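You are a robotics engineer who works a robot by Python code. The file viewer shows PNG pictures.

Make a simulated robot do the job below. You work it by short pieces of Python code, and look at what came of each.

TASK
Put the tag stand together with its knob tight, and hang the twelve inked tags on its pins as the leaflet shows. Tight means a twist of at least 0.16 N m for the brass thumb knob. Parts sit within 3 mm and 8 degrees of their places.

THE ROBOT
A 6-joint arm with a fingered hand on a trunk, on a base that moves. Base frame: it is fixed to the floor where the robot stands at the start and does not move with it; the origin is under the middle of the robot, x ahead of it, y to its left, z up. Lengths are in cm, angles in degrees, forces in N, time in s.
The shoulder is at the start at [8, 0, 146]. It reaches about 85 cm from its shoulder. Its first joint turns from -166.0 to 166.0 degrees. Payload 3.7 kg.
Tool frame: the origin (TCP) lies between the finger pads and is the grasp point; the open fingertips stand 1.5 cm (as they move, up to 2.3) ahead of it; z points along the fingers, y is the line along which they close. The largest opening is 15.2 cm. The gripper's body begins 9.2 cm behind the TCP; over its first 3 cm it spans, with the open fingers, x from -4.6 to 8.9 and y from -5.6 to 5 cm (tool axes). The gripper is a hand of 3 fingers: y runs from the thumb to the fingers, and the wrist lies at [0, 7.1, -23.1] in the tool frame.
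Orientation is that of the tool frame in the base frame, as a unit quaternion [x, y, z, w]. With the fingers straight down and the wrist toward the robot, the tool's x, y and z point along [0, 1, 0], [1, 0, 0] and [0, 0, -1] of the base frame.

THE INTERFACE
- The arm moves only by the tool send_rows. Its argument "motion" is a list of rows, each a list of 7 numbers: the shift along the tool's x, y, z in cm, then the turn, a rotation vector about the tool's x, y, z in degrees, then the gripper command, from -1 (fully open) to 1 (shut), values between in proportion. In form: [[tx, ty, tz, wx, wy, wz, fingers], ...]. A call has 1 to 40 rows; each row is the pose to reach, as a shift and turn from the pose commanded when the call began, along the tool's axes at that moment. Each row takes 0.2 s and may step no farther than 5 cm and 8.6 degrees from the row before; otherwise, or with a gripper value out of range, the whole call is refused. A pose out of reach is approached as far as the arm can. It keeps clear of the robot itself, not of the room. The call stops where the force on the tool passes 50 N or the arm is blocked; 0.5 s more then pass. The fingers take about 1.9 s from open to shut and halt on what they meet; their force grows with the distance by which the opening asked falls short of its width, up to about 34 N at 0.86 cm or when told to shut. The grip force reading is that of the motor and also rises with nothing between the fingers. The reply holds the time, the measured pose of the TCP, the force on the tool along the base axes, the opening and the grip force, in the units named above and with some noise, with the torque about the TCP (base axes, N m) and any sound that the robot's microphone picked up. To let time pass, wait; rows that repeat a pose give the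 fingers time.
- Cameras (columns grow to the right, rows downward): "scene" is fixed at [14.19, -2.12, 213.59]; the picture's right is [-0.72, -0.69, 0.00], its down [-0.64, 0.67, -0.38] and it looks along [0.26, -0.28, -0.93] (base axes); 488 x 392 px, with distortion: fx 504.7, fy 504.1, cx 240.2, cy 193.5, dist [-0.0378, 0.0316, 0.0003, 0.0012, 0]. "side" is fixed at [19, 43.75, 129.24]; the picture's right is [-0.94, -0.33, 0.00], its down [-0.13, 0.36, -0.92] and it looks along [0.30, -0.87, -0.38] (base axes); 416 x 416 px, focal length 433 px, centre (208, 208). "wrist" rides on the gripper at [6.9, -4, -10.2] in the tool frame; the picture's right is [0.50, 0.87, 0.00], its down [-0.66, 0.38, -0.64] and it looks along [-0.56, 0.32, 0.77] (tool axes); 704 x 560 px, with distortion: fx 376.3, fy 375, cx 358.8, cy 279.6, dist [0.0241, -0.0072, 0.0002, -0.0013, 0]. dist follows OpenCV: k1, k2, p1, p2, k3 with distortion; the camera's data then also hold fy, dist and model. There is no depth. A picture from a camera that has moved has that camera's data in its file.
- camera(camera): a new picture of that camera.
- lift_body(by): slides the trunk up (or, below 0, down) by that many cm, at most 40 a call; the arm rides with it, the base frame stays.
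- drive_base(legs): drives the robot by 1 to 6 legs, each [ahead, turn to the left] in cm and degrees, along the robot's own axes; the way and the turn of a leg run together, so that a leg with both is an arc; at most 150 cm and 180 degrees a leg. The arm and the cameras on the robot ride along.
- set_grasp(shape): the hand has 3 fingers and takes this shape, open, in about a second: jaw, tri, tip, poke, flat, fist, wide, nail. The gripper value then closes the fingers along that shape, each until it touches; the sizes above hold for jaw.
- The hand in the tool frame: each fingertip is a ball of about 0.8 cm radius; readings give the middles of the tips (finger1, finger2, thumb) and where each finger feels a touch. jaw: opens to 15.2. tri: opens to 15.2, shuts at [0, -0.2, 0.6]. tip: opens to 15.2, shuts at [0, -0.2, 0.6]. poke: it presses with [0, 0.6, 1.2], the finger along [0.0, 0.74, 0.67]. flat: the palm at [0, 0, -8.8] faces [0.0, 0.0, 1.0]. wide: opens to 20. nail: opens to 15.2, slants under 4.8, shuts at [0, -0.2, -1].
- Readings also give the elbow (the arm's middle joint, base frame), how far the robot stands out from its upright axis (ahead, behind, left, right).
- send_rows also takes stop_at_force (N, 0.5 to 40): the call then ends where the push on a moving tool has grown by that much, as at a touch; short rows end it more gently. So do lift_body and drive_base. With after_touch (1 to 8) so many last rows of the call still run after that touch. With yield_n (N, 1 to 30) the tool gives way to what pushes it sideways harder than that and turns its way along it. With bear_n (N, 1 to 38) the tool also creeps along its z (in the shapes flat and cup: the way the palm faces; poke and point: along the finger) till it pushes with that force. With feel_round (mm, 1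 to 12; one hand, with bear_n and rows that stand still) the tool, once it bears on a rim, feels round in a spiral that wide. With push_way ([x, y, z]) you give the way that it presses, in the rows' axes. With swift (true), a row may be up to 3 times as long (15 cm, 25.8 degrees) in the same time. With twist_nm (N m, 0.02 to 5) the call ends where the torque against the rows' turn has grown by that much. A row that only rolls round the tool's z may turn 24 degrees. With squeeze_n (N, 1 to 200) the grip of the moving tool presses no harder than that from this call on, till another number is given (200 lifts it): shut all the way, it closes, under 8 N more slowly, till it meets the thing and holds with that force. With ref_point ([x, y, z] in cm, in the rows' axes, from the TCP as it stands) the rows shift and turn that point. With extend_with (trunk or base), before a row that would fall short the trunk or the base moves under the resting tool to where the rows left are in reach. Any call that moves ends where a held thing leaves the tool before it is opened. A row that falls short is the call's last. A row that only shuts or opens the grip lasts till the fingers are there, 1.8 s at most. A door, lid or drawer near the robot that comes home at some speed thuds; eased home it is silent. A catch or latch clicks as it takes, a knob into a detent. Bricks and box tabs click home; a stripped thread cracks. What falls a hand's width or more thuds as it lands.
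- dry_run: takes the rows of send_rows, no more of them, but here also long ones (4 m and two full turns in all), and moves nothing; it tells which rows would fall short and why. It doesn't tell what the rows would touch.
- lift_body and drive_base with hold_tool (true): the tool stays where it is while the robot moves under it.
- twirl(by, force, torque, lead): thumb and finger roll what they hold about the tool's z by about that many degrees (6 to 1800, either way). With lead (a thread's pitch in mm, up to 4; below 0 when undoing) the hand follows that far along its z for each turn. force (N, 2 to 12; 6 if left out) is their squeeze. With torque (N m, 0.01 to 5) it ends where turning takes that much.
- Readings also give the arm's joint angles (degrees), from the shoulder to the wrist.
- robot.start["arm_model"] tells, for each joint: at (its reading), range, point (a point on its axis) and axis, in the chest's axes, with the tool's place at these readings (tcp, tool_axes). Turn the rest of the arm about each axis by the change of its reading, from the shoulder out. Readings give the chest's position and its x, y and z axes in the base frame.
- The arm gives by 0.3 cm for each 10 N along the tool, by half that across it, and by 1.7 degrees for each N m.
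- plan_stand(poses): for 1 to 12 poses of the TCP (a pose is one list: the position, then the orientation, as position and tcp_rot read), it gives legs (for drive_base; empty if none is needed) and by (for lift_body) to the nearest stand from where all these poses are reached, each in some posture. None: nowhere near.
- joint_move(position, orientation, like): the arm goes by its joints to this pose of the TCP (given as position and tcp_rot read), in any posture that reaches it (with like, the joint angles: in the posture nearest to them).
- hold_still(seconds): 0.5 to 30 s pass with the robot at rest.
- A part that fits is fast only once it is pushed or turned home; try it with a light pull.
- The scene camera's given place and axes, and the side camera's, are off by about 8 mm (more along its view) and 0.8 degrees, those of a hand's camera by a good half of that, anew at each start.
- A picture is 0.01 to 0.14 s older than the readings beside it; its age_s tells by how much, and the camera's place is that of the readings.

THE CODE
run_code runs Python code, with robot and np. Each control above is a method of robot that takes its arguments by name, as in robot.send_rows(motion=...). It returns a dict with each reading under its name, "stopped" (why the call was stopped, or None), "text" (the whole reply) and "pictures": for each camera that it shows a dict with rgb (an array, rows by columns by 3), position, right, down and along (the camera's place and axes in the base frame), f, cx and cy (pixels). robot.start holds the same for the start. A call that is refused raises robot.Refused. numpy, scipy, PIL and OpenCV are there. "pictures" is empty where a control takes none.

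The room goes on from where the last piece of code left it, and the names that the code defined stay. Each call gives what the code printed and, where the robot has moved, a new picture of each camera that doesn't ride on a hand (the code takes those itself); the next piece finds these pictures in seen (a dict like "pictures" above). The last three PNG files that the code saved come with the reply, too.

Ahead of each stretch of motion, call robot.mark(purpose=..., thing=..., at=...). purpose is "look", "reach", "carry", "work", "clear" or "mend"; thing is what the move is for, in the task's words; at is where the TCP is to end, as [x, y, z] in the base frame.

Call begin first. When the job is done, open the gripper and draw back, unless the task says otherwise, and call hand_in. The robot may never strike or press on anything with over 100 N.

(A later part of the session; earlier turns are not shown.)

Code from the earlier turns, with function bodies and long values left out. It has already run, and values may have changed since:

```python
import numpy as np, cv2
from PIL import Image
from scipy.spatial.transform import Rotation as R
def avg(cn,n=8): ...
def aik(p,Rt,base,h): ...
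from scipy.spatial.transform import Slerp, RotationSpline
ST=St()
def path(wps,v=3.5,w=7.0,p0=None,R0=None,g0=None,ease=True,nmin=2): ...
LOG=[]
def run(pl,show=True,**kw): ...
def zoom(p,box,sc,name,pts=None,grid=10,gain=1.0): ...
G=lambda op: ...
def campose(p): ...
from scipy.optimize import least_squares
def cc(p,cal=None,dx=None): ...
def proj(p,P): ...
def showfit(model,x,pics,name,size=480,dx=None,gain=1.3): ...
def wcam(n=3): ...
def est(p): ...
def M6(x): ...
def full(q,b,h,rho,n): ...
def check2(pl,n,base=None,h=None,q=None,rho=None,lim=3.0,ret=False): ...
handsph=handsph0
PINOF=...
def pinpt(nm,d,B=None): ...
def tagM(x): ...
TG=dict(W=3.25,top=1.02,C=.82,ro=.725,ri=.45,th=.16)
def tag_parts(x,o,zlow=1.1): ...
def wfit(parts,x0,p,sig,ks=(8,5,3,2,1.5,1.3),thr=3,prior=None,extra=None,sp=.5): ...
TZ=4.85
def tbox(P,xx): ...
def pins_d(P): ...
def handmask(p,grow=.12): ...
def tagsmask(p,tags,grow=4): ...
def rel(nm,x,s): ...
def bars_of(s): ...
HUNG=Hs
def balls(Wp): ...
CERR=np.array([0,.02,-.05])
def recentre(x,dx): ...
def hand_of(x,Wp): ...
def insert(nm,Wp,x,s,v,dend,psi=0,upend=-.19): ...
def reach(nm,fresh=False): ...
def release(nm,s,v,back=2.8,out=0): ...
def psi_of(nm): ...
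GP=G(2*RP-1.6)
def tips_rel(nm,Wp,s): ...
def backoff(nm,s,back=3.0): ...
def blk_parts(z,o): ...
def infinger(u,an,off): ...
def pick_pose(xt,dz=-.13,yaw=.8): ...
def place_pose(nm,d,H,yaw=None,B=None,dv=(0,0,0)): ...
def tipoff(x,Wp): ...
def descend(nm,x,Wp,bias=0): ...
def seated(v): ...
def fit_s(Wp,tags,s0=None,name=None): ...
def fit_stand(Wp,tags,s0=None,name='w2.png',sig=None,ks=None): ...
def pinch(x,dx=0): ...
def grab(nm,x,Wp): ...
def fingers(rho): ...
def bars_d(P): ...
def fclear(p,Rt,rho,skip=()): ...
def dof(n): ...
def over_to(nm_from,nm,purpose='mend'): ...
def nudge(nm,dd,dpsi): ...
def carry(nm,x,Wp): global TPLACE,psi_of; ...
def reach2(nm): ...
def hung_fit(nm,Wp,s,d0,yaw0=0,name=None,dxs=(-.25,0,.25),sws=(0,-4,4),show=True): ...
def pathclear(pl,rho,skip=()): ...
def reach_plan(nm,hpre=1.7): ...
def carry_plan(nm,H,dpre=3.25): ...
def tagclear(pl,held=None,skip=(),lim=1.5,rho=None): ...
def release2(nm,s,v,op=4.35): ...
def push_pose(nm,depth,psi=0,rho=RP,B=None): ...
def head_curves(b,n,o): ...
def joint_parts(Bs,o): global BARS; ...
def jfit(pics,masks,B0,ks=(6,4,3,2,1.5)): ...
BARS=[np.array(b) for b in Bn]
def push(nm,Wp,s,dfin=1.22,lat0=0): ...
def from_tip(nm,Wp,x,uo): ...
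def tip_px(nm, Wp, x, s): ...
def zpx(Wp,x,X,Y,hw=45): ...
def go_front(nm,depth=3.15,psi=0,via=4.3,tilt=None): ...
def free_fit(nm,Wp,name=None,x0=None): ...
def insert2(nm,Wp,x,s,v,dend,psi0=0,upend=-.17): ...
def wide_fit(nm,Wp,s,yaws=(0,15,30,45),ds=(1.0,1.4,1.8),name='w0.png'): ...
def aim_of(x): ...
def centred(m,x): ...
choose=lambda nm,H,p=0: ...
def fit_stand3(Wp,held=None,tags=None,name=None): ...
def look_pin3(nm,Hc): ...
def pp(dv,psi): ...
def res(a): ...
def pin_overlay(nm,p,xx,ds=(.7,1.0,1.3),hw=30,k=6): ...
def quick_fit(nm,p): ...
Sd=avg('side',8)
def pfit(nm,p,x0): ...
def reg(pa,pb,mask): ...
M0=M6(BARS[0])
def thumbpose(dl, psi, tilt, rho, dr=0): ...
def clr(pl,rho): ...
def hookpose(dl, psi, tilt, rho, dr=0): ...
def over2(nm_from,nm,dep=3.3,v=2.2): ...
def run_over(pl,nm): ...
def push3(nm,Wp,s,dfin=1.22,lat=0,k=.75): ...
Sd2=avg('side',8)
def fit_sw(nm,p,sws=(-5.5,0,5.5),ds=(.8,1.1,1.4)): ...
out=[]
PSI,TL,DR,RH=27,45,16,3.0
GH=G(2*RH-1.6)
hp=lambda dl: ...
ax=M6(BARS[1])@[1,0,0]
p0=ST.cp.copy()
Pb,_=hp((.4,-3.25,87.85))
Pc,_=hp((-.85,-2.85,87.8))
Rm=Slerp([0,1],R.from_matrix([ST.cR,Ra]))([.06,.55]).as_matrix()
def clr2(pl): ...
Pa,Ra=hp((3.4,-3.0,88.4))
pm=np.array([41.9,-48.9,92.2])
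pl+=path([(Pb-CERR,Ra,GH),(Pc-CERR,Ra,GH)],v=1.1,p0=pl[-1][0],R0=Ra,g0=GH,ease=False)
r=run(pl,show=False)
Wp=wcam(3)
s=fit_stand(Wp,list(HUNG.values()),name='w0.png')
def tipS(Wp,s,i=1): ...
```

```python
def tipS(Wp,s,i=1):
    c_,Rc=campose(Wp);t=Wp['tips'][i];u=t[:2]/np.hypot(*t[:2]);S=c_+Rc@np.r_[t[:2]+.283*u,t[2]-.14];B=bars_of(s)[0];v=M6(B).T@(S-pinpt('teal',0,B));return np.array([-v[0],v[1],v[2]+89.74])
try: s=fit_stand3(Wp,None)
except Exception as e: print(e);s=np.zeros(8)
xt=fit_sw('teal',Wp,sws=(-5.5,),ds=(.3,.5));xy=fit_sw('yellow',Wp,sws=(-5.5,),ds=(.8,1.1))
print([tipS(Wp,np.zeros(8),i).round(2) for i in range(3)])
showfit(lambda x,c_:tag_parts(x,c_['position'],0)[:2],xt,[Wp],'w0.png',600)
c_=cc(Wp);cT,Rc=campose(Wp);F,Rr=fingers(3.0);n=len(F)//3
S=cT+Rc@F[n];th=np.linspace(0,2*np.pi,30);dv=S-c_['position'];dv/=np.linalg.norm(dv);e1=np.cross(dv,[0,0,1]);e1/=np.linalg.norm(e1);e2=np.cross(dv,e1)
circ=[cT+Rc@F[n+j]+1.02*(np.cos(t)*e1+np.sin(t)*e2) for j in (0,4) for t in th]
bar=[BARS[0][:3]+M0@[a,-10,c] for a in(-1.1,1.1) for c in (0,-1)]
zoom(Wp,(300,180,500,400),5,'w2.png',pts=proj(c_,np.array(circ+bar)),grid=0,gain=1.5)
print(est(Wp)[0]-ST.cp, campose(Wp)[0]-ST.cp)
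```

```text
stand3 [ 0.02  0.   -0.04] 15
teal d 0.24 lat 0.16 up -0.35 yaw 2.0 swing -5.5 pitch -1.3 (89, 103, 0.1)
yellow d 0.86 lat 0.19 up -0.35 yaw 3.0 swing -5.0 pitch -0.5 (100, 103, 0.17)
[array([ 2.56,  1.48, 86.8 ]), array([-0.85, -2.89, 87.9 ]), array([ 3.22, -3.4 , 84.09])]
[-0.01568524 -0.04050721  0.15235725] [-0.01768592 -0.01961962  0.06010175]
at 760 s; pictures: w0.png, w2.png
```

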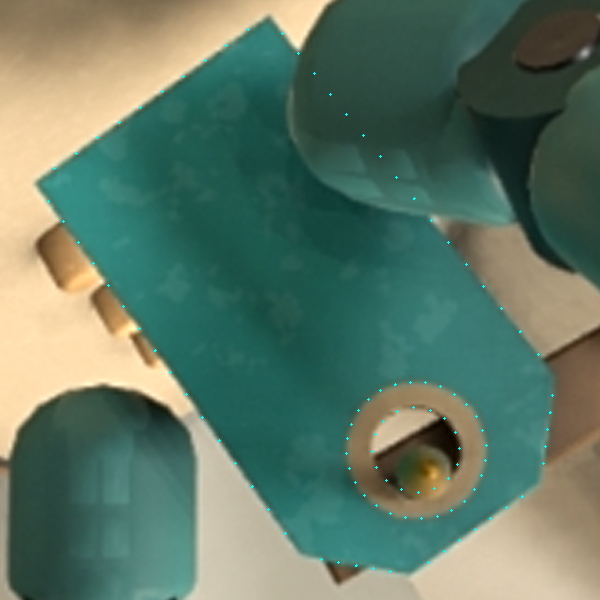

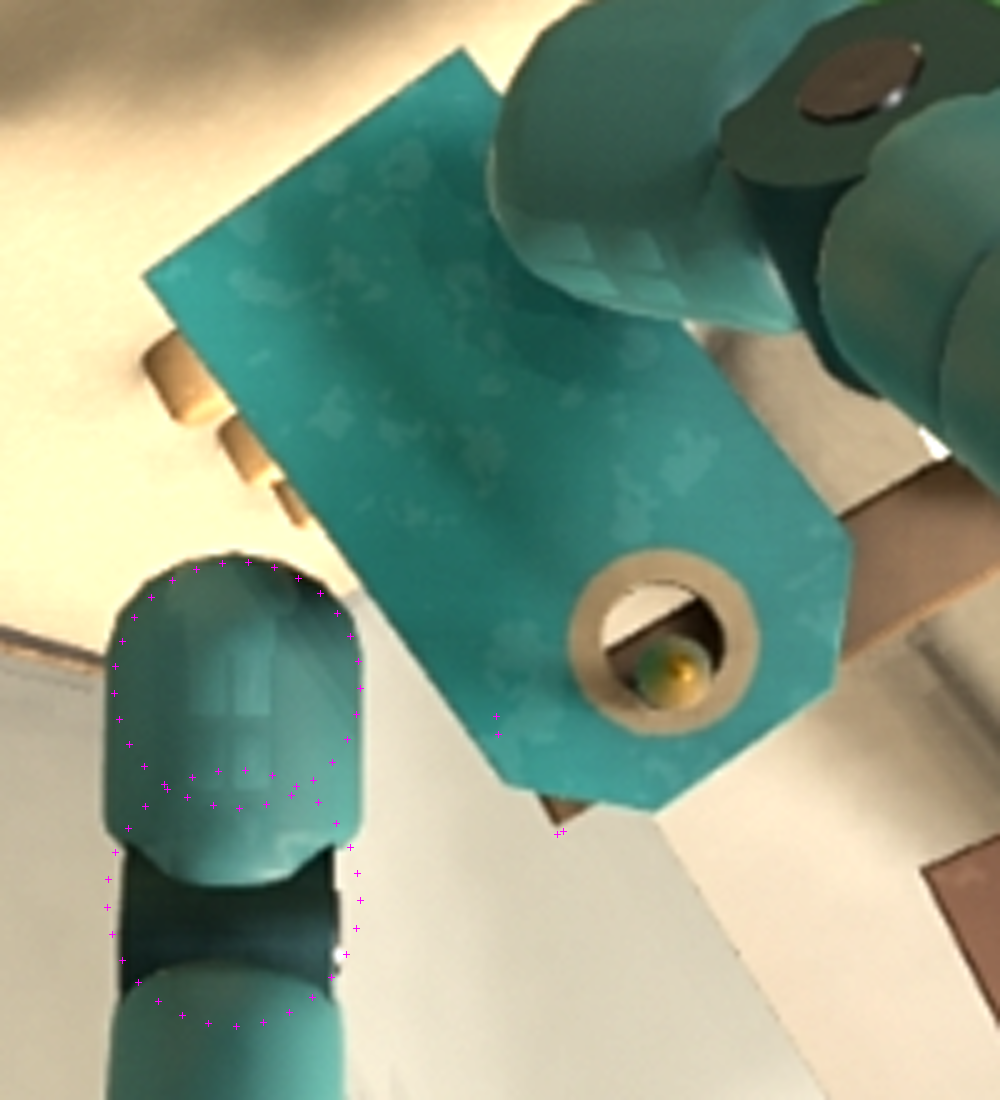

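```python
S0_=tipS(Wp,np.zeros(8),1);p0=ST.cp.copy()
def hk(dl): return (p0+M0@[-(dl[0]-S0_[0]),dl[1]-S0_[1],dl[2]-S0_[2]],ST.cR,GH)
W_=[(-.88,-2.5,87.82),(-.85,-2.1,87.78),(-.7,-1.95,87.78),(-.38,-1.93,87.78),(-.03,-1.9,87.83),(.3,-1.86,87.97),(.6,-1.78,88.2),(.85,-1.7,88.42),(1.03,-1.65,88.55),(1.13,-1.63,88.6)]
pl=[hk(w) for w in W_];off=campose(Wp)[0]-ST.cp
clr2([(p+off,Rt,g) for p,Rt,g in pl])
robot.mark(purpose='mend',thing='teal tag',at=pl[-1][0].round(1).tolist())
r=run(pl,show=False);print('stopped',r['stopped'],r.get('touch'),'err',(ST.p-ST.cp).round(2),r['contact_force'])
Wp=wcam(3);Image.fromarray(Wp['rgb']).save('w1.png');print([tipS(Wp,np.zeros(8),i).round(2) for i in range(3)])
zoom(Wp,(290,170,510,400),4,'w2.png',grid=0,gain=1.5)
```

```text
[ 47.4 -51.4  86.5] {'bar': (0.81, 17), 'teal': (0.45, 16), 'green': (0.68, 0)}
[ 47.4 -51.   86.4] {'bar': (0.47, 18), 'teal': (0.22, 16), 'green': (0.59, 0)}
[ 47.2 -50.8  86.4] {'bar': (0.34, 18), 'teal': (0.02, 16), 'green': (0.72, 0)}
[ 46.9 -50.8  86.4] {'bar': (0.32, 18), 'teal': (-0.28, 16), 'green': (1.04, 0)}
[ 46.5 -50.8  86.5] {'bar': (0.27, 18), 'teal': (-0.58, 16)}
[ 46.2 -50.7  86.6] {'bar': (0.23, 18), 'teal': (-0.74, 16)}
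[ 45.9 -50.6  86.9] {'bar': (0.18, 17), 'pins': (1.03, 17), 'teal': (-0.75, 16)}
[ 45.7 -50.5  87.1] {'bar': (0.2, 17), 'pins': (0.85, 17), 'teal': (-0.59, 16)}
[ 45.5 -50.5  87.2] {'bar': (0.27, 17), 'pins': (0.75, 17), 'teal': (-0.43, 16)}
[ 45.4 -50.5  87.3] {'bar': (0.34, 17), 'pins': (0.71, 16), 'teal': (-0.33, 16)}
stopped None None err [ 0.01 -0.29  0.14] [0.9, -0.3, -0.5]
[array([ 4.63,  2.69, 87.55]), array([ 1.22, -1.69, 88.64]), array([ 5.29, -2.19, 84.84])]
at 763 s; pictures: scene, side, w1.png, w2.png
```

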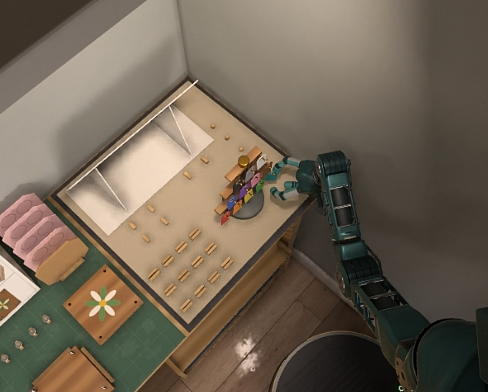

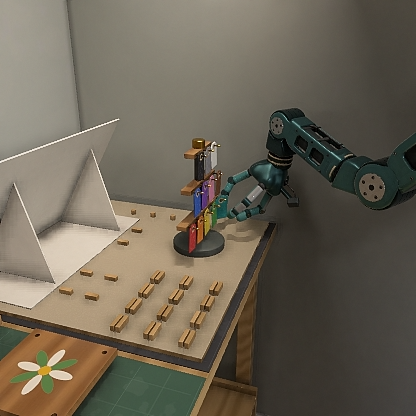

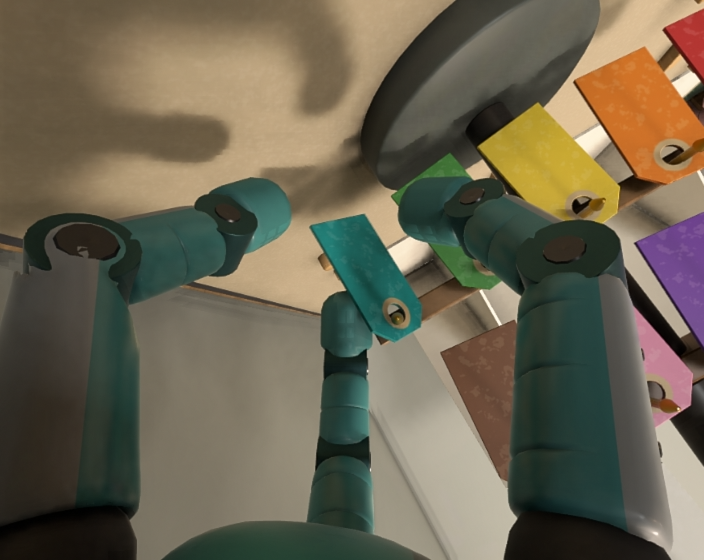

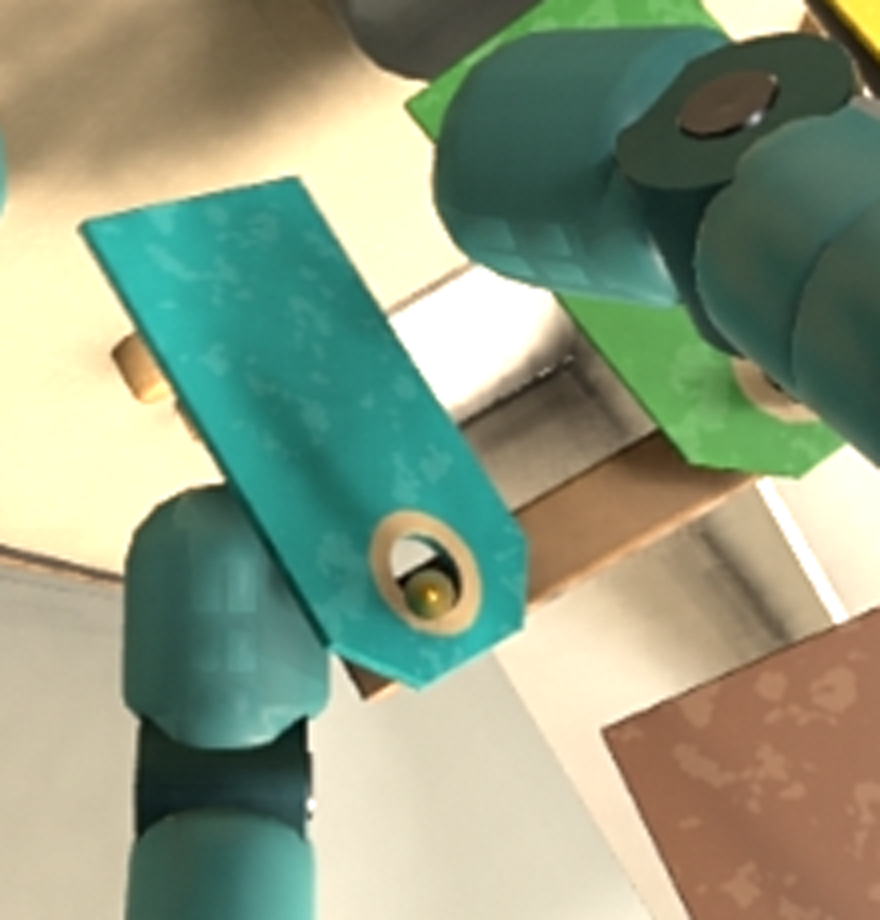

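```python
def corners3(x,sx=-.08):
    M=tagM(x);W=TG['W']/2
    return x[:3]+np.array([[sx,-W,-TZ],[sx,W,-TZ],[sx,W,.2],[sx,W-.8,1.],[sx,-W+.8,1.],[sx,-W,.2],[sx,0,0]])@M.T
uz=np.array([[90,222],[300,176],[528,535],[524,627],[421,690],[332,643],[426,572]])
uo=np.array([290,170])+(uz+.5)/4-.5;c_=cc(Wp)
x0=np.r_[pinpt('teal',1.)+[0,0,-.28],-42,0,12]
r_=least_squares(lambda x:(proj(c_,corners3(x))-uo).ravel(),x0);print(r_.x.round(2),np.abs(r_.fun).max())
q_=dict(Wp);q_['tmask']=np.zeros((560,704),bool)
x=wfit(lambda x,o:tag_parts(x,o,0),r_.x,q_,(.3,.3,.3,5,4,4),(3,2,1.4));print(x.round(2),wfit.q,wfit.sd.round(2))
rel('teal',x,np.zeros(8));showfit(lambda x,c_:tag_parts(x,c_['position'],0)[:2],x,[Wp],'w0.png',600)
C=corners3(x,.08);print(((C-pinpt('teal',0))@M0*[-1,1,1]).round(2))
print('hole top',((x[:3]+tagM(x)@[0,0,.44]-pinpt('teal',0))@M0*[-1,1,1]).round(2))
xy=fit_sw('yellow',Wp,sws=(-5.5,),ds=(.8,1.1));xo=fit_sw('orange',Wp,sws=(5.5,),ds=(.8,1.1))
```

```text
[ 48.65 -49.98  89.47 -43.46  -1.64   1.19] 1.4427814684387386
[ 4.843e+01 -4.998e+01  8.949e+01 -4.454e+01 -1.490e+00 -6.000e-02] (100, 103, 0.14) [0.07 0.01 0.01 0.51 0.52 0.5 ]
teal d 0.94  lateral 0.10  up -0.25  yaw -42.3
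[[ 2.04 -1.23 -5.06]
 [-0.11  1.13 -5.14]
 [-0.2   1.23 -0.09]
 [ 0.33  0.66  0.73]
 [ 1.4  -0.52  0.77]
 [ 1.95 -1.13 -0.01]
 [ 0.88  0.05 -0.25]]
hole top [0.93 0.11 0.19]
yellow d 0.85 lat 0.28 up -0.26 yaw 3.3 swing -5.0 pitch -0.8 (84, 103, 0.12)
orange d 1.03 lat -0.11 up -0.26 yaw 2.1 swing 6.1 pitch -0.8 (91, 103, 0.1)
at 763 s; pictures: w0.png
```

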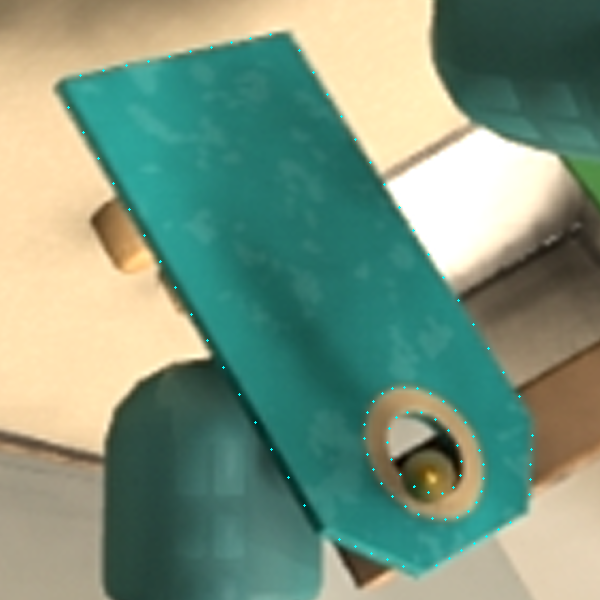

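```python
HUNG['teal']=x.copy();HUNG['teal'][:3]-=M0@[.17,0,0]
off=campose(Wp)[0]-ST.cp;print('cam-cmd',off.round(2),'est-cmd',(est(Wp)[0]-ST.cp).round(2))
def hp2(dl,a):
    rho=RH+(1.66-RH)*min(1,a*1.25);P,Rt=hookpose(dl,PSI*(1-a)-1*a,TL,rho,DR*(1-a));return P,Rt,(GP if rho<1.7 else G(2*rho-1.6))
W_=[((1.2,-2.1,88.6),0),((1.3,-2.65,88.6),.03),((1.9,-2.9,88.6),.12),((2.7,-2.9,88.6),.28),((3.45,-2.65,88.65),.46),((3.9,-2.15,88.7),.64),((4.05,-1.6,88.75),.81),((3.98,-1.12,88.75),.94),((3.8,-.9,88.75),1)]
pl=[hp2(*w) for w in W_]
clr2(pl);pl=[(p-np.array([0,-.08,.08]),Rt,g) for p,Rt,g in pl];print(check2(pl,3,lim=3.5))
print([round(float(np.degrees(R.from_matrix(b[1]@a[1].T).magnitude())),1) for a,b in zip([(0,ST.cR)]+pl[:-1],pl)],(pl[0][0]-ST.cp).round(2))
```

```text
cam-cmd [-0.11 -0.07  0.1 ] est-cmd [-0.05 -0.18  0.12]
[ 45.3 -50.9  87.3] {'bar': (0.61, 16), 'pins': (1.12, 16), 'teal': (0.31, 16)}
[ 45.3 -51.4  87.3] {'bar': (1.03, 16), 'teal': (0.7, 16)}
[ 44.8 -51.5  87.4] {'teal': (0.74, 16)}
[ 44.4 -51.4  87.6] {'teal': (0.81, 16)}
[ 44.  -51.   87.9] {'teal': (0.96, 16)}
[ 43.9 -50.5  88.1] {'teal': (0.96, 16)}
[ 44.1 -50.   88.3] {'pins': (1.16, 16), 'teal': (0.87, 16)}
[ 44.4 -49.4  88.4] {'pins': (0.83, 16), 'teal': (0.72, 16)}
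[ 44.6 -49.1  88.4] {'pins': (0.6, 16), 'teal': (0.55, 16)}
9 rows; qmin [  23.   29.    0.   77.   -0. -114.  -71.] qmax [  29.   35.    0.   90.    2. -100.  -25.] end [  23.   29.    0.   90.    2. -114.  -25.] 
   {'table': (2.8, 48, 0), 'bars': (0.6, 30, 8)}
True
[0.0, 1.2, 3.7, 6.5, 7.4, 7.4, 7.0, 5.3, 2.5] [-0.09 -0.41 -0.03]
at 763 s; pictures: none, as the robot has not moved
```

```python
def hp2(dl,a):
    rho=RH+(1.66-RH)*min(1,a*1.25);P,Rt=hookpose(dl,PSI*(1-a)-1*a,TL+7*a,rho,DR*(1-a));return P,Rt,(GP if rho<1.7 else G(2*rho-1.6))
pl=[hp2(*w) for w in W_]
clr2(pl);pl=[(p-np.array([0,-.08,.08]),Rt,g) for p,Rt,g in pl];assert check2(pl,3,lim=3.5)
robot.mark(purpose='mend',thing='teal tag',at=pl[-1][0].round(1).tolist())
r=run(pl,show=False);print('stopped',r['stopped'],r.get('touch'),'err',(ST.p-ST.cp).round(2),r['contact_force'])
Wp=wcam(3);Image.fromarray(Wp['rgb']).save('w1.png');print([tipS(Wp,np.zeros(8),i).round(2) for i in range(3)])
print('cam-cmd',(campose(Wp)[0]-ST.cp).round(2),'est-cmd',(est(Wp)[0]-ST.cp).round(2))
zoom(Wp,(290,150,510,380),4,'w2.png',grid=0,gain=1.5)
```

```text
[ 45.3 -50.9  87.3] {'bar': (0.61, 16), 'pins': (1.12, 16), 'teal': (0.31, 16)}
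[ 45.3 -51.4  87.3] {'bar': (1.03, 16), 'teal': (0.7, 16)}
[ 44.8 -51.5  87.4] {'teal': (0.74, 16)}
[ 44.4 -51.4  87.6] {'teal': (0.81, 16)}
[ 44.  -51.   87.8] {'teal': (0.96, 16)}
[ 44.  -50.5  88. ] {'teal': (0.96, 16)}
[ 44.2 -50.   88.2] {'pins': (1.16, 16), 'teal': (0.86, 16)}
[ 44.4 -49.4  88.3] {'pins': (0.83, 16), 'teal': (0.72, 16)}
[ 44.7 -49.1  88.3] {'pins': (0.6, 16), 'teal': (0.55, 16)}
9 rows; qmin [  24.   25.    0.   77.   -0. -108.  -71.] qmax [  29.   35.    0.   94.    6. -100.  -25.] end [  24.   25.    0.   94.    6. -108.  -25.] 
   {'table': (2.8, 48, 0), 'bars': (0.5, 30, 8)}
stopped None None err [-0.16 -0.16  0.09] [0.3, 0.2, -0.6]
[array([ 4.14,  2.15, 88.54]), array([ 4.19, -0.75, 88.54]), array([ 5.69,  0.74, 86.37])]
cam-cmd [-0.17 -0.1  -0.03] est-cmd [-0.16 -0.13  0.03]
at 765 s; pictures: scene, side, w1.png, w2.png
```

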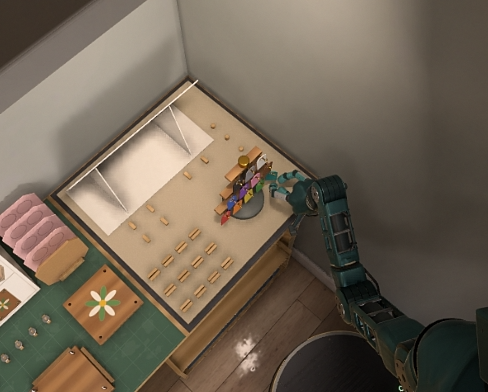

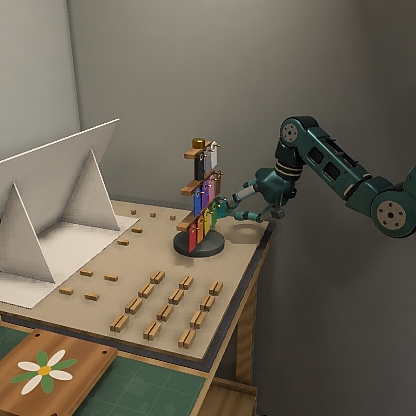

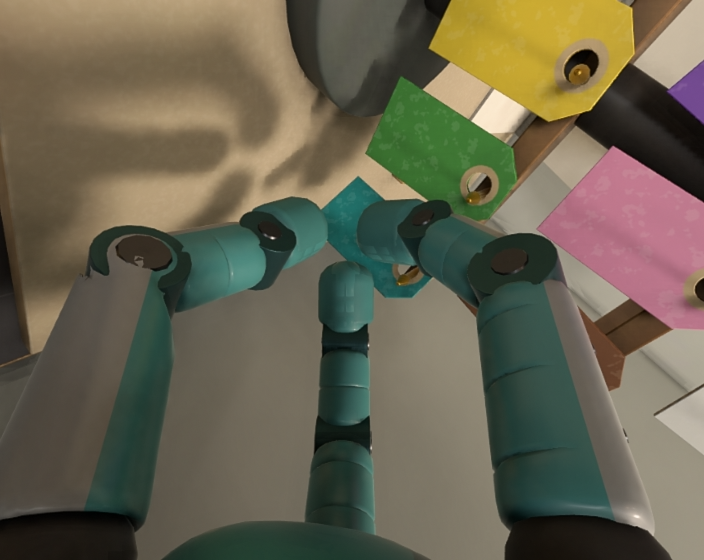

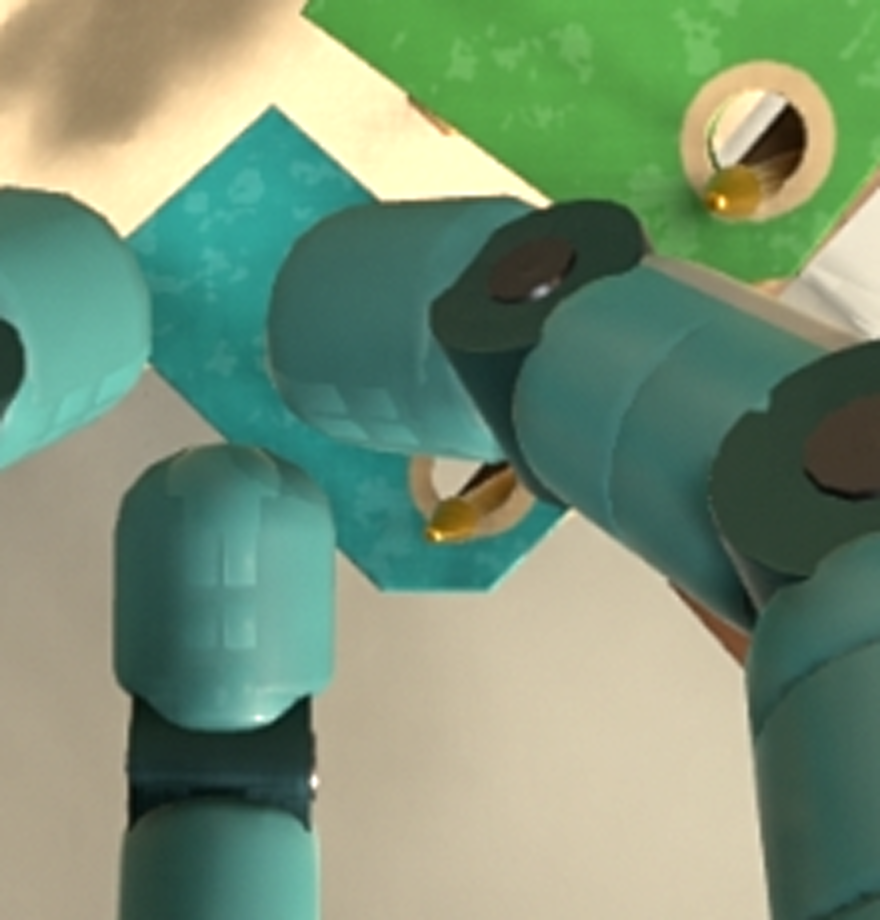

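```python
print(Wp['tips'],np.hypot(*Wp['tips'][:,:2].T).round(2))
def bS(Wp,t=np.zeros(3)):
    return ((balls(Wp)-t-pinpt('teal',0))@M0*[-1,1,1]).round(2)
print(bS(Wp))
q_=dict(Wp);q_['tmask']=handmask(Wp,-.05);res=[]
for yaw in (-45,-35,-20):
    x0=HUNG['teal'].copy();x0[3]=yaw
    xx=wfit(lambda x,o:tag_parts(x,o,0),x0,q_,(.3,.3,.3,8,4,3),(8,5,3,2,1.4));print(xx.round(2),wfit.q);res.append((wfit.q[0],xx))
x=max(res,key=lambda a:a[0])[1];rel('teal',x,np.zeros(8));showfit(lambda x,c_:tag_parts(x,c_['position'],0)[:2],x,[Wp],'w0.png',600)
xg=fit_sw('green',Wp,sws=(-5.5,),ds=(.8,1.1));xy=fit_sw('yellow',Wp,sws=(-5.5,),ds=(.8,1.1));xp=fit_sw('pink',Wp,sws=(-5.5,),ds=(.8,1.1))
s=fit_stand3(Wp,None)
c_=cc(Wp);zoom(Wp,(370,150,530,310),6,'w2.png',pts=proj(c_,np.array([pinpt(k,d) for k in('teal','green') for d in(1.95,2.52)])),grid=0,gain=1.4)
```

```text
[[ 1.15  0.61  0.48]
 [-1.25  0.64  0.48]
 [-0.05 -1.61  0.62]] [1.3  1.4  1.61]
[[ 4.12  1.91 -1.4 ]
 [ 4.15 -0.49 -1.38]
 [ 5.4   0.74 -3.24]]
[ 48.38 -50.03  89.36 -44.18  -0.76  -1.81] (29, 103, 0.07)
[ 48.4  -50.04  89.35 -43.37  -0.8   -1.88] (29, 103, 0.07)
[ 48.45 -50.06  89.3  -26.77  -2.07  -2.15] (27, 103, 0.19)
teal d 0.98  lateral 0.04  up -0.38  yaw -41.9
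green d 0.88 lat 0.22 up -0.40 yaw 0.8 swing -5.6 pitch -0.7 (91, 103, 0.11)
yellow d 0.92 lat 0.23 up -0.37 yaw 3.0 swing -5.4 pitch -1.1 (81, 103, 0.07)
pink d 0.97 lat 0.15 up -0.35 yaw -2.6 swing -3.6 pitch 2.6 (50, 103, 0.1)
stand3 [ 0.02  0.03 -0.1 ] 18
at 765 s; pictures: w0.png, w2.png
```

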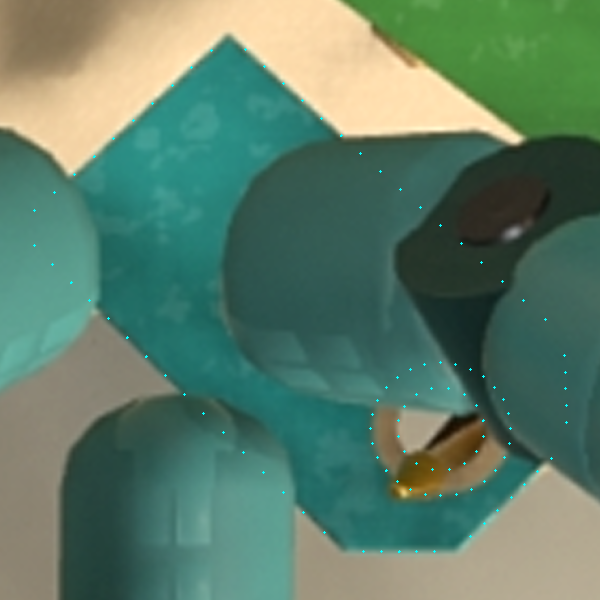

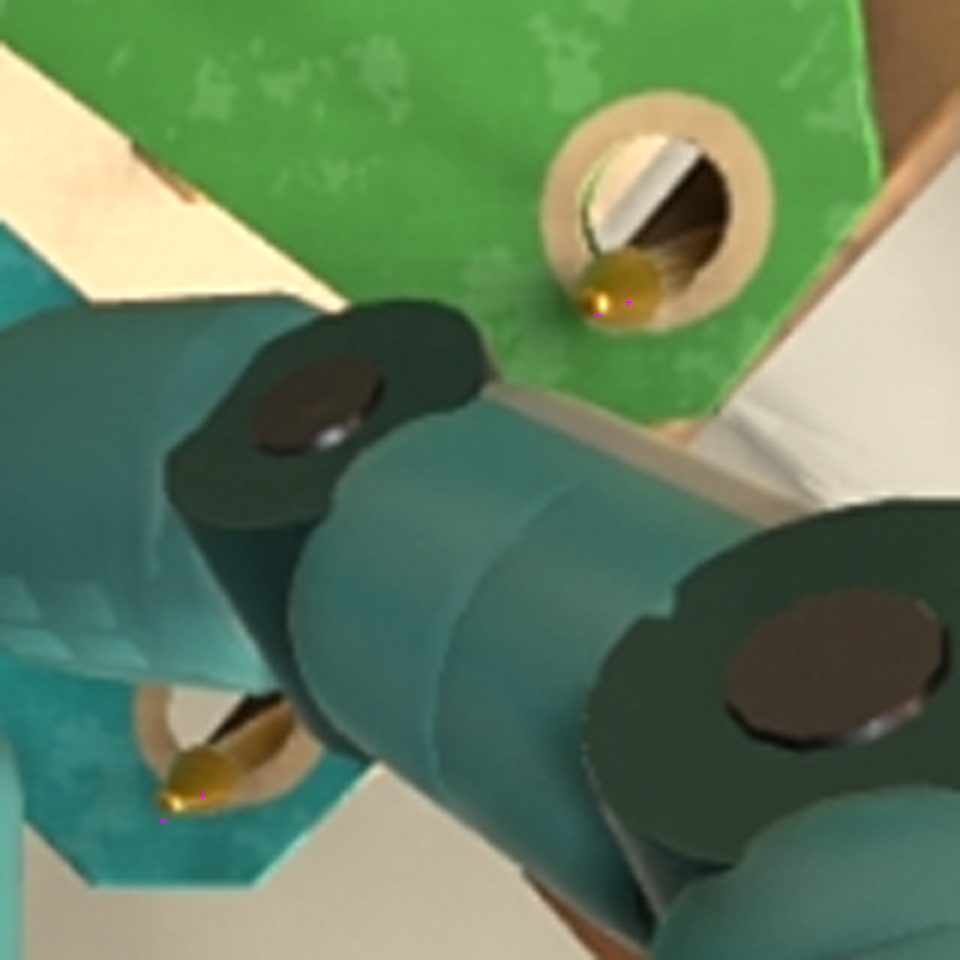

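```python
S0_=tipS(Wp,np.zeros(8),1)+[.05,-.03,.1];p0=ST.cp.copy()
def hk(dl): return (p0+M0@[-(dl[0]-S0_[0]),dl[1]-S0_[1],dl[2]-S0_[2]],ST.cR,GP)
W_=[(3.8,-.84,88.68),(3.35,-.9,88.72),(3.03,-1.06,88.8),(2.75,-1.24,88.9),(2.5,-1.32,88.98),(2.32,-1.34,89.03),(2.2,-1.34,89.05)]
pl=[hk(w) for w in W_];off=campose(Wp)[0]-ST.cp+[-.05,-.03,.1]
F,Rr=fingers(1.37)
for p,Rt,g in pl:
    P=p+off+F@Rt.T;print((pins_d(P)-Rr).min().round(2),(tbox(P,HUNG['green'])-Rr).min().round(2),(tbox(P,HUNG['brown'])-Rr).min().round(2),end=' | ')
robot.mark(purpose='mend',thing='teal tag',at=pl[-1][0].round(1).tolist())
r=run(pl,show=False);print('\nstopped',r['stopped'],r.get('touch'),'err',(ST.p-ST.cp).round(2),r['contact_force'])
Wp=wcam(3);Image.fromarray(Wp['rgb']).save('w1.png');print([tipS(Wp,np.zeros(8),i).round(2) for i in range(3)])
x=fit_sw('teal',Wp,sws=(-5,0,5),ds=(.9,1.2));showfit(lambda x,c_:tag_parts(x,c_['position'],0)[:2],x,[Wp],'w0.png',600)
xg=fit_sw('green',Wp,sws=(-5.5,),ds=(.8,1.1))
c_=cc(Wp);zoom(Wp,(330,150,530,330),5,'w2.png',pts=proj(c_,np.array([pinpt(k,d) for k in('teal','green') for d in(1.95,2.52)])),grid=0,gain=1.4)
```

```text
0.49 1.61 2.9 | 0.24 1.19 2.5 | 0.16 0.96 2.18 | 0.19 0.82 1.89 | 0.2 0.68 1.64 | 0.19 0.57 1.47 | 0.19 0.48 1.36 | 
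stopped None None err [-0.05 -0.17  0.09] [0.8, 0.4, -0.6]
[array([ 1.91,  1.93, 88.99]), array([ 1.91, -1.43, 88.9 ]), array([ 3.66,  0.29, 86.63])]
teal d 0.66 lat 0.09 up -0.41 yaw -3.3 swing -3.5 pitch -2.7 (43, 103, 0.25)
green d 0.97 lat 0.29 up -0.36 yaw 0.8 swing -5.6 pitch -0.8 (91, 103, 0.12)
at 767 s; pictures: scene, side, w1.png, w0.png, w2.png
```

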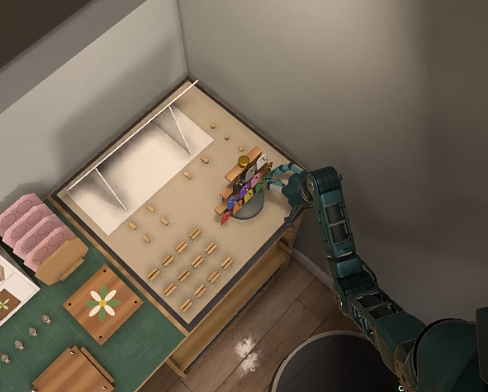

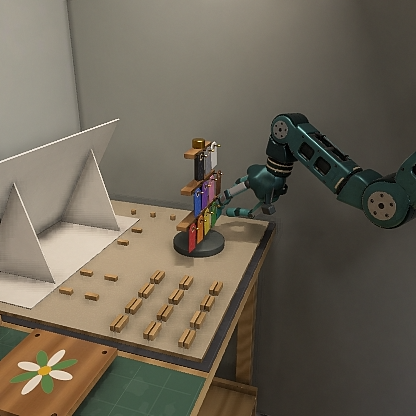

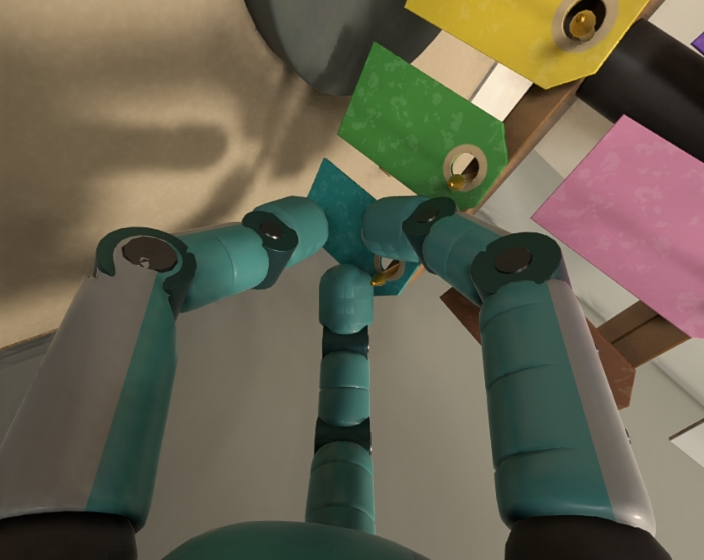

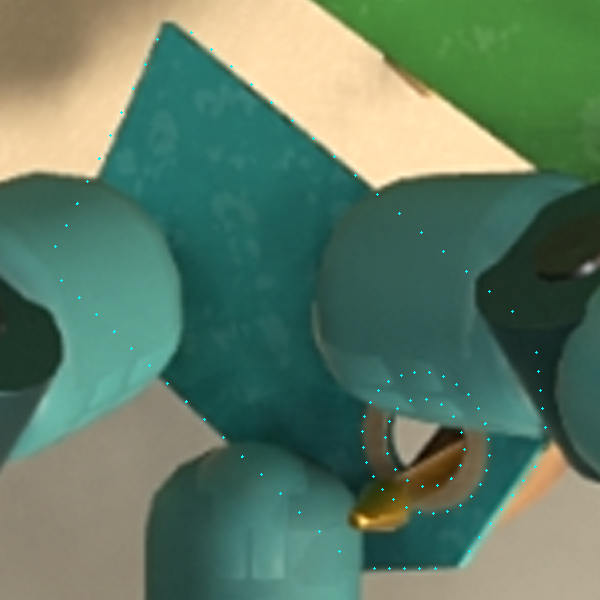

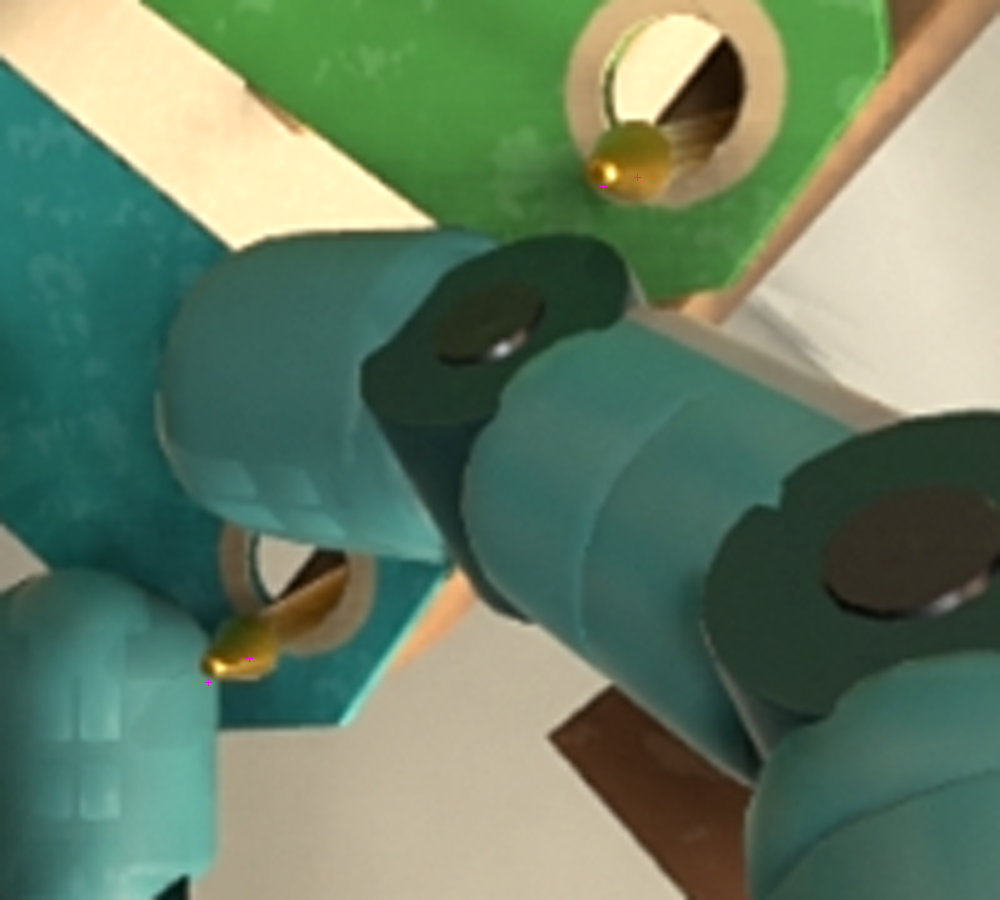

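```python
def tipd(nm,Wp,x,uo,up=.3):
    c_=cc(Wp);M=M6(BARS[PINOF[nm][0]])
    f=lambda a:proj(c_,(x[:3]+M@[-a[0],a[1],np.sqrt(max(up**2-min(a[1]**2,.04),.01))])[None])[0]-uo
    a=least_squares(f,[1.5,0]).x;print(nm,'by tip: d %.2f, pin lateral to hole %.2f'%(2.52-a[0],a[1]));return a
z2=lambda X,Y:np.array([330,150])+(np.array([X,Y])+.5)/5-.5
for up in (.29,.35):
    tipd('teal',Wp,x,z2(203,668),up);tipd('green',Wp,xg,z2(588,176),up)
a=np.hstack([pin_overlay('teal',Wp,x,hw=28,k=8),pin_overlay('green',Wp,xg,hw=28,k=8)]);Image.fromarray(a).save('w0.png')
Sd3=avg('side',8);zoom(Sd3,(178,132,240,260),8,'w1.png',grid=0,gain=1.4)
print(np.hypot(*Wp['tips'][:,:2].T))
```

```text
teal by tip: d 0.75, pin lateral to hole -0.09
green by tip: d 1.19, pin lateral to hole -0.37
teal by tip: d 0.55, pin lateral to hole 0.04
green by tip: d 0.86, pin lateral to hole -0.27
[1.69068034 1.55794737 1.71073084]
at 767 s; pictures: w0.png, w1.png
```

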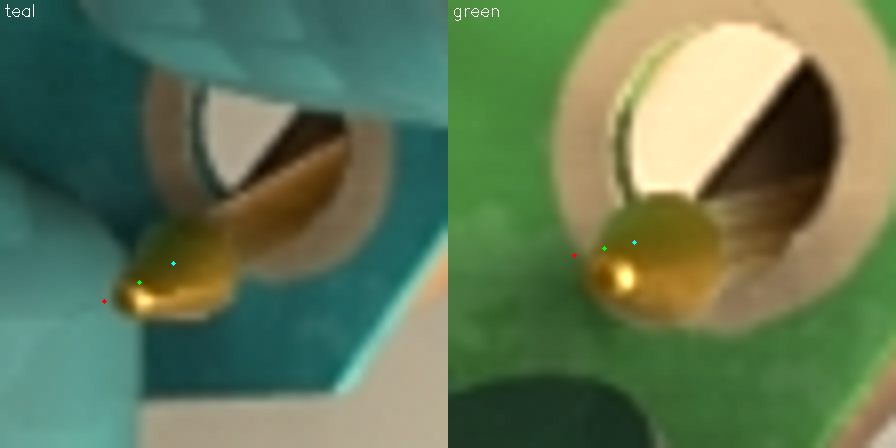

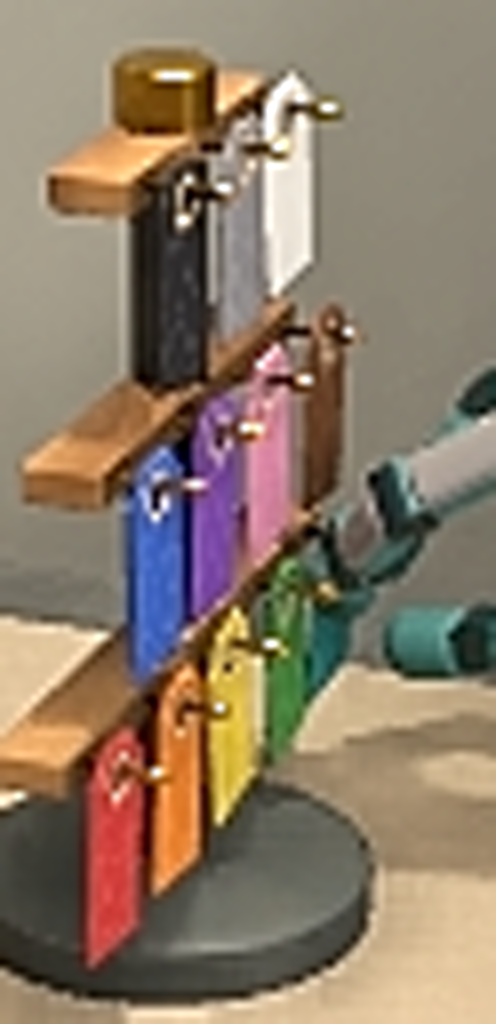

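```python
a=np.hstack([np.array(Image.fromarray(p['rgb']).crop((200,158,230,200)).resize((420,588),Image.BICUBIC)) for p in (Sd,Sd2,Sd3)])
Image.fromarray(np.clip(a*1.5,0,255).astype(np.uint8)).save('w1.png')
import glob;print(sorted(glob.glob('pics/*'))[-12:])
```

```text
['pics/994_side.json', 'pics/994_side.png', 'pics/995_side.json', 'pics/995_side.png', 'pics/996_side.json', 'pics/996_side.png', 'pics/997_side.json', 'pics/997_side.png', 'pics/998_side.json', 'pics/998_side.png', 'pics/999_side.json', 'pics/999_side.png']
at 767 s; pictures: w1.png
```

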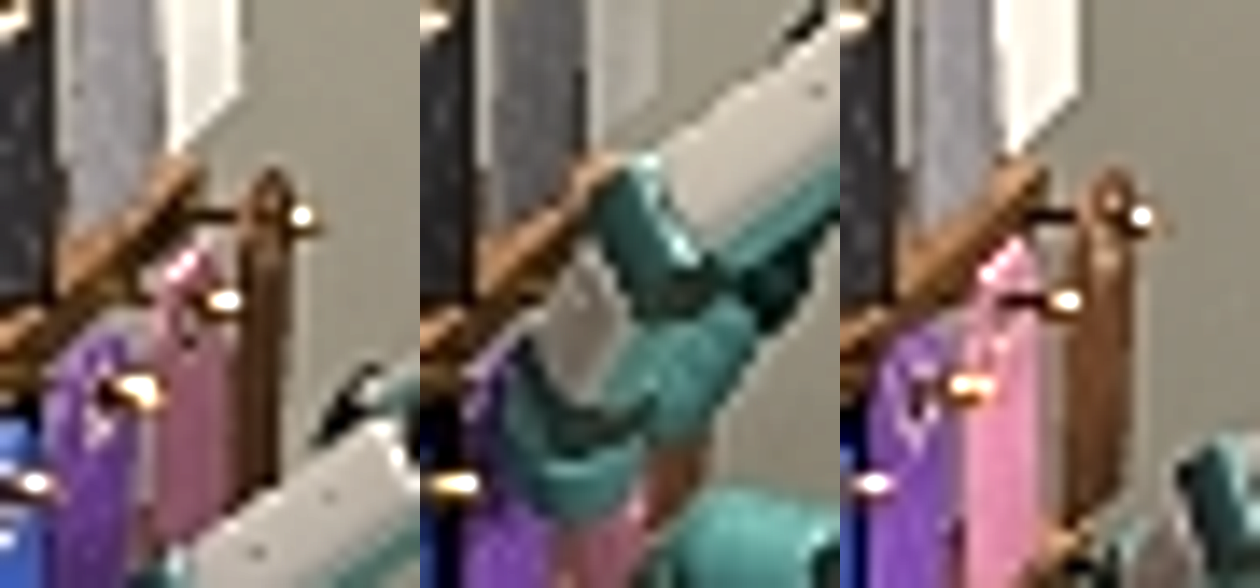

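```python
import re,json
fs=sorted(glob.glob('pics/*_side.png'),key=lambda f:int(re.search(r'(\d+)_',f).group(1)))
print(fs[-30:]);print(open(fs[-1][:-3]+'json').read()[:600])
sel=fs[-17:-7]
ims=[]
for f in sel:
    a=np.array(Image.open(f).convert('RGB').crop((203,160,228,195)).resize((250,350),Image.BICUBIC));a=np.clip(a*1.5,0,255).astype(np.uint8);cv2.putText(a,f[5:-9],(150,16),cv2.FONT_HERSHEY_SIMPLEX,.55,(255,255,0),1);ims.append(a)
Image.fromarray(np.vstack([np.hstack(ims[:5]),np.hstack(ims[5:])])).save('w1.png')
```

```text
['pics/1877_side.png', 'pics/1893_side.png', 'pics/1899_side.png', 'pics/1905_side.png', 'pics/1911_side.png', 'pics/1912_side.png', 'pics/1913_side.png', 'pics/1914_side.png', 'pics/1915_side.png', 'pics/1916_side.png', 'pics/1917_side.png', 'pics/1918_side.png', 'pics/1919_side.png', 'pics/1925_side.png', 'pics/1931_side.png', 'pics/1937_side.png', 'pics/1943_side.png', 'pics/1949_side.png', 'pics/1955_side.png', 'pics/1961_side.png', 'pics/1967_side.png', 'pics/1973_side.png', 'pics/1974_side.png', 'pics/1975_side.png', 'pics/1976_side.png', 'pics/1977_side.png', 'pics/1978_side.png', 'pics/1979_side.png', 'pics/1980_side.png', 'pics/1981_side.png']
{"position": [19.0, 43.75, 129.24], "right": [-0.944, -0.3299, 0.0], "down": [-0.1268, 0.3629, -0.9232], "along": [0.3046, -0.8715, -0.3844], "f": 433.3, "cx": 208.0, "cy": 208.0, "age_s": 0.022}
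at 767 s; pictures: w1.png
```

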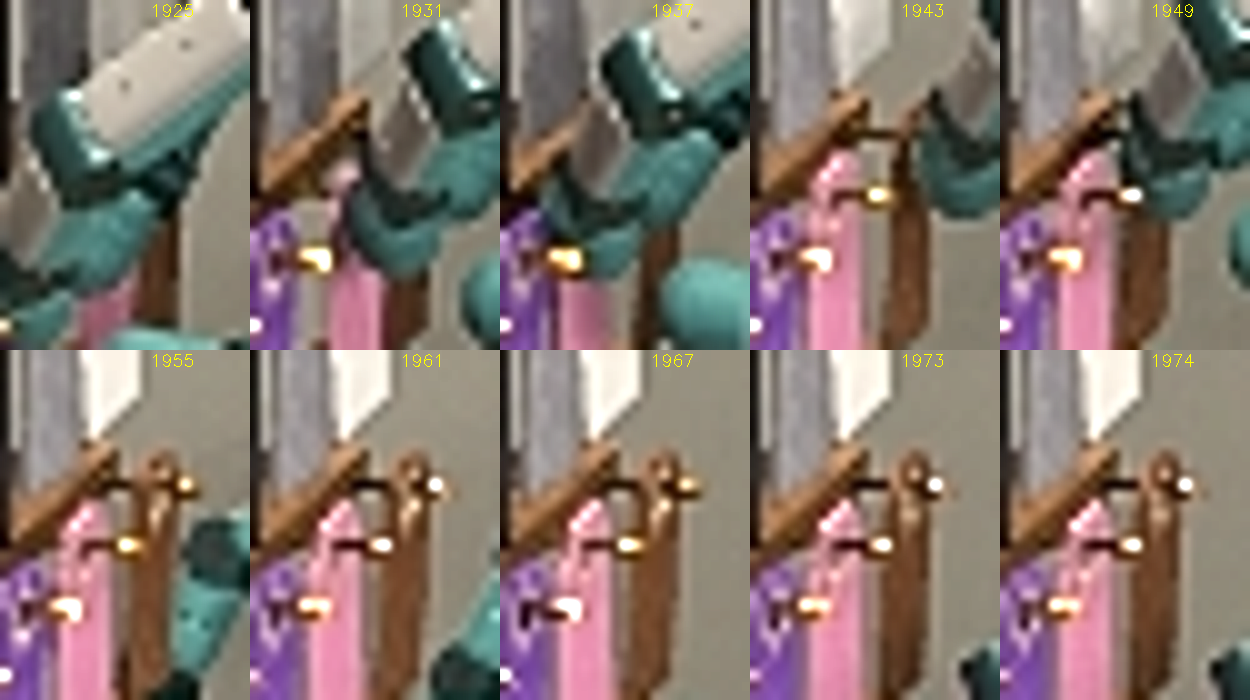

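```python
SW=dict(red=5,orange=5.6,yellow=-5.3,green=-5.5,teal=-4,blue=-4,purple=5.4,pink=-4.6,brown=5,black=1,grey=4.5,white=-5)
def side_fit(p,names,extra_mask=None,show='w1.png'):
    c_=cc(p);X={nm:np.r_[pinpt(nm,1.)+M6(BARS[PINOF[nm][0]])@[0,-1.9*np.radians(SW[nm]),-.28],BARS[PINOF[nm][0]][3]+1,SW[nm],0] for nm in PINOF};out={}
    for it in range(2):
      for nm in names:
        B=BARS[PINOF[nm][0]];M=M6(B);base=np.r_[pinpt(nm,0)+M@[0,-1.9*np.radians(SW[nm]),-.28]]
        near=[X[k] for k in X if k!=nm and np.linalg.norm(X[k][:3]-p['position'])<np.linalg.norm(X[nm][:3]-p['position'])-1 and PINOF[k][0]==PINOF[nm][0]]
        m=tagsmask(p,near,1) if near else np.zeros(p['rgb'].shape[:2],bool)
        if extra_mask is not None: m=m|extra_mask
        mk=lambda a:np.r_[base+M@[-a[0],0,a[2]],B[3]+a[1],SW[nm],0]
        def parts(a,o):
            P,T,w=tag_parts(mk(a),o,0);P,T,w=P[:59],T[:59],w[:59]*0+1;u=proj(c_,P).round().astype(int);return P,T,w*(~m[u[:,1],u[:,0]])
        a=wfit(parts,[1.1,1,0],p,(.5,8,.1),(2,1.5,1.2),sp=.3);X[nm]=mk(a);out[nm]=(a,wfit.q)
    for nm in names: print('%-7s d %.2f yaw %.1f dz %.2f'%(nm,*out[nm][0]),out[nm][1])
    pts=np.vstack([proj(c_,tag_parts(X[nm],c_['position'],0)[0][:59:2]) for nm in names]+[proj(c_,np.array([pinpt(nm,2.52) for nm in names]))])
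    zoom(p,(178,132,240,260),8,show,pts=pts,grid=0,gain=1.4);return out
o=side_fit(Sd3,[k for k in SW if k!='teal'])
for i in (-4,-3,-2,-1): fit_sw('brown',LOG[i],sws=(5,),ds=(1.0,1.3));fit_sw('pink',LOG[i],sws=(-4.6,),ds=(1.0,1.3))
```

```text
red     d 1.11 yaw -0.5 dz -0.06 (59, 59, 0.08)
orange  d 1.05 yaw 1.7 dz -0.08 (58, 59, 0.11)
yellow  d 1.00 yaw -4.5 dz 0.07 (56, 59, 0.23)
green   d 0.95 yaw -3.0 dz 0.09 (57, 59, 0.15)
blue    d 1.24 yaw -3.4 dz -0.02 (51, 59, 0.18)
purple  d 1.26 yaw -0.8 dz -0.07 (50, 59, 0.18)
pink    d 1.22 yaw -0.4 dz -0.04 (53, 59, 0.12)
brown   d 1.40 yaw -0.5 dz -0.08 (59, 59, 0.08)
black   d 1.23 yaw -12.6 dz 0.04 (57, 59, 0.15)
grey    d 1.34 yaw 1.7 dz -0.02 (56, 59, 0.18)
white   d 0.79 yaw -0.9 dz -0.03 (58, 59, 0.09)
brown d 1.29 lat -0.09 up -0.40 yaw 2.2 swing 4.8 pitch -0.5 (10, 103, 0.19)
pink d 1.02 lat 0.21 up -0.30 yaw -0.1 swing -4.8 pitch -0.5 (18, 103, 0.05)
brown d 1.04 lat -0.17 up -0.22 yaw -0.5 swing 5.6 pitch 0.1 (7, 103, 0.07)
pink d 1.03 lat 0.22 up -0.23 yaw 1.3 swing -3.7 pitch 0.2 (52, 103, 0.21)
brown d 0.90 lat -0.23 up -0.34 yaw 1.1 swing 4.6 pitch 0.6 (17, 103, 0.2)
pink d 0.99 lat 0.15 up -0.36 yaw -1.9 swing -3.6 pitch 2.5 (50, 103, 0.11)
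brown d 1.35 lat -0.17 up -0.35 yaw -1.2 swing 5.6 pitch -0.3 (16, 103, 0.05)
pink d 1.28 lat 0.21 up -0.31 yaw -0.6 swing -3.4 pitch 0.7 (32, 103, 0.08)
at 767 s; pictures: w1.png
```

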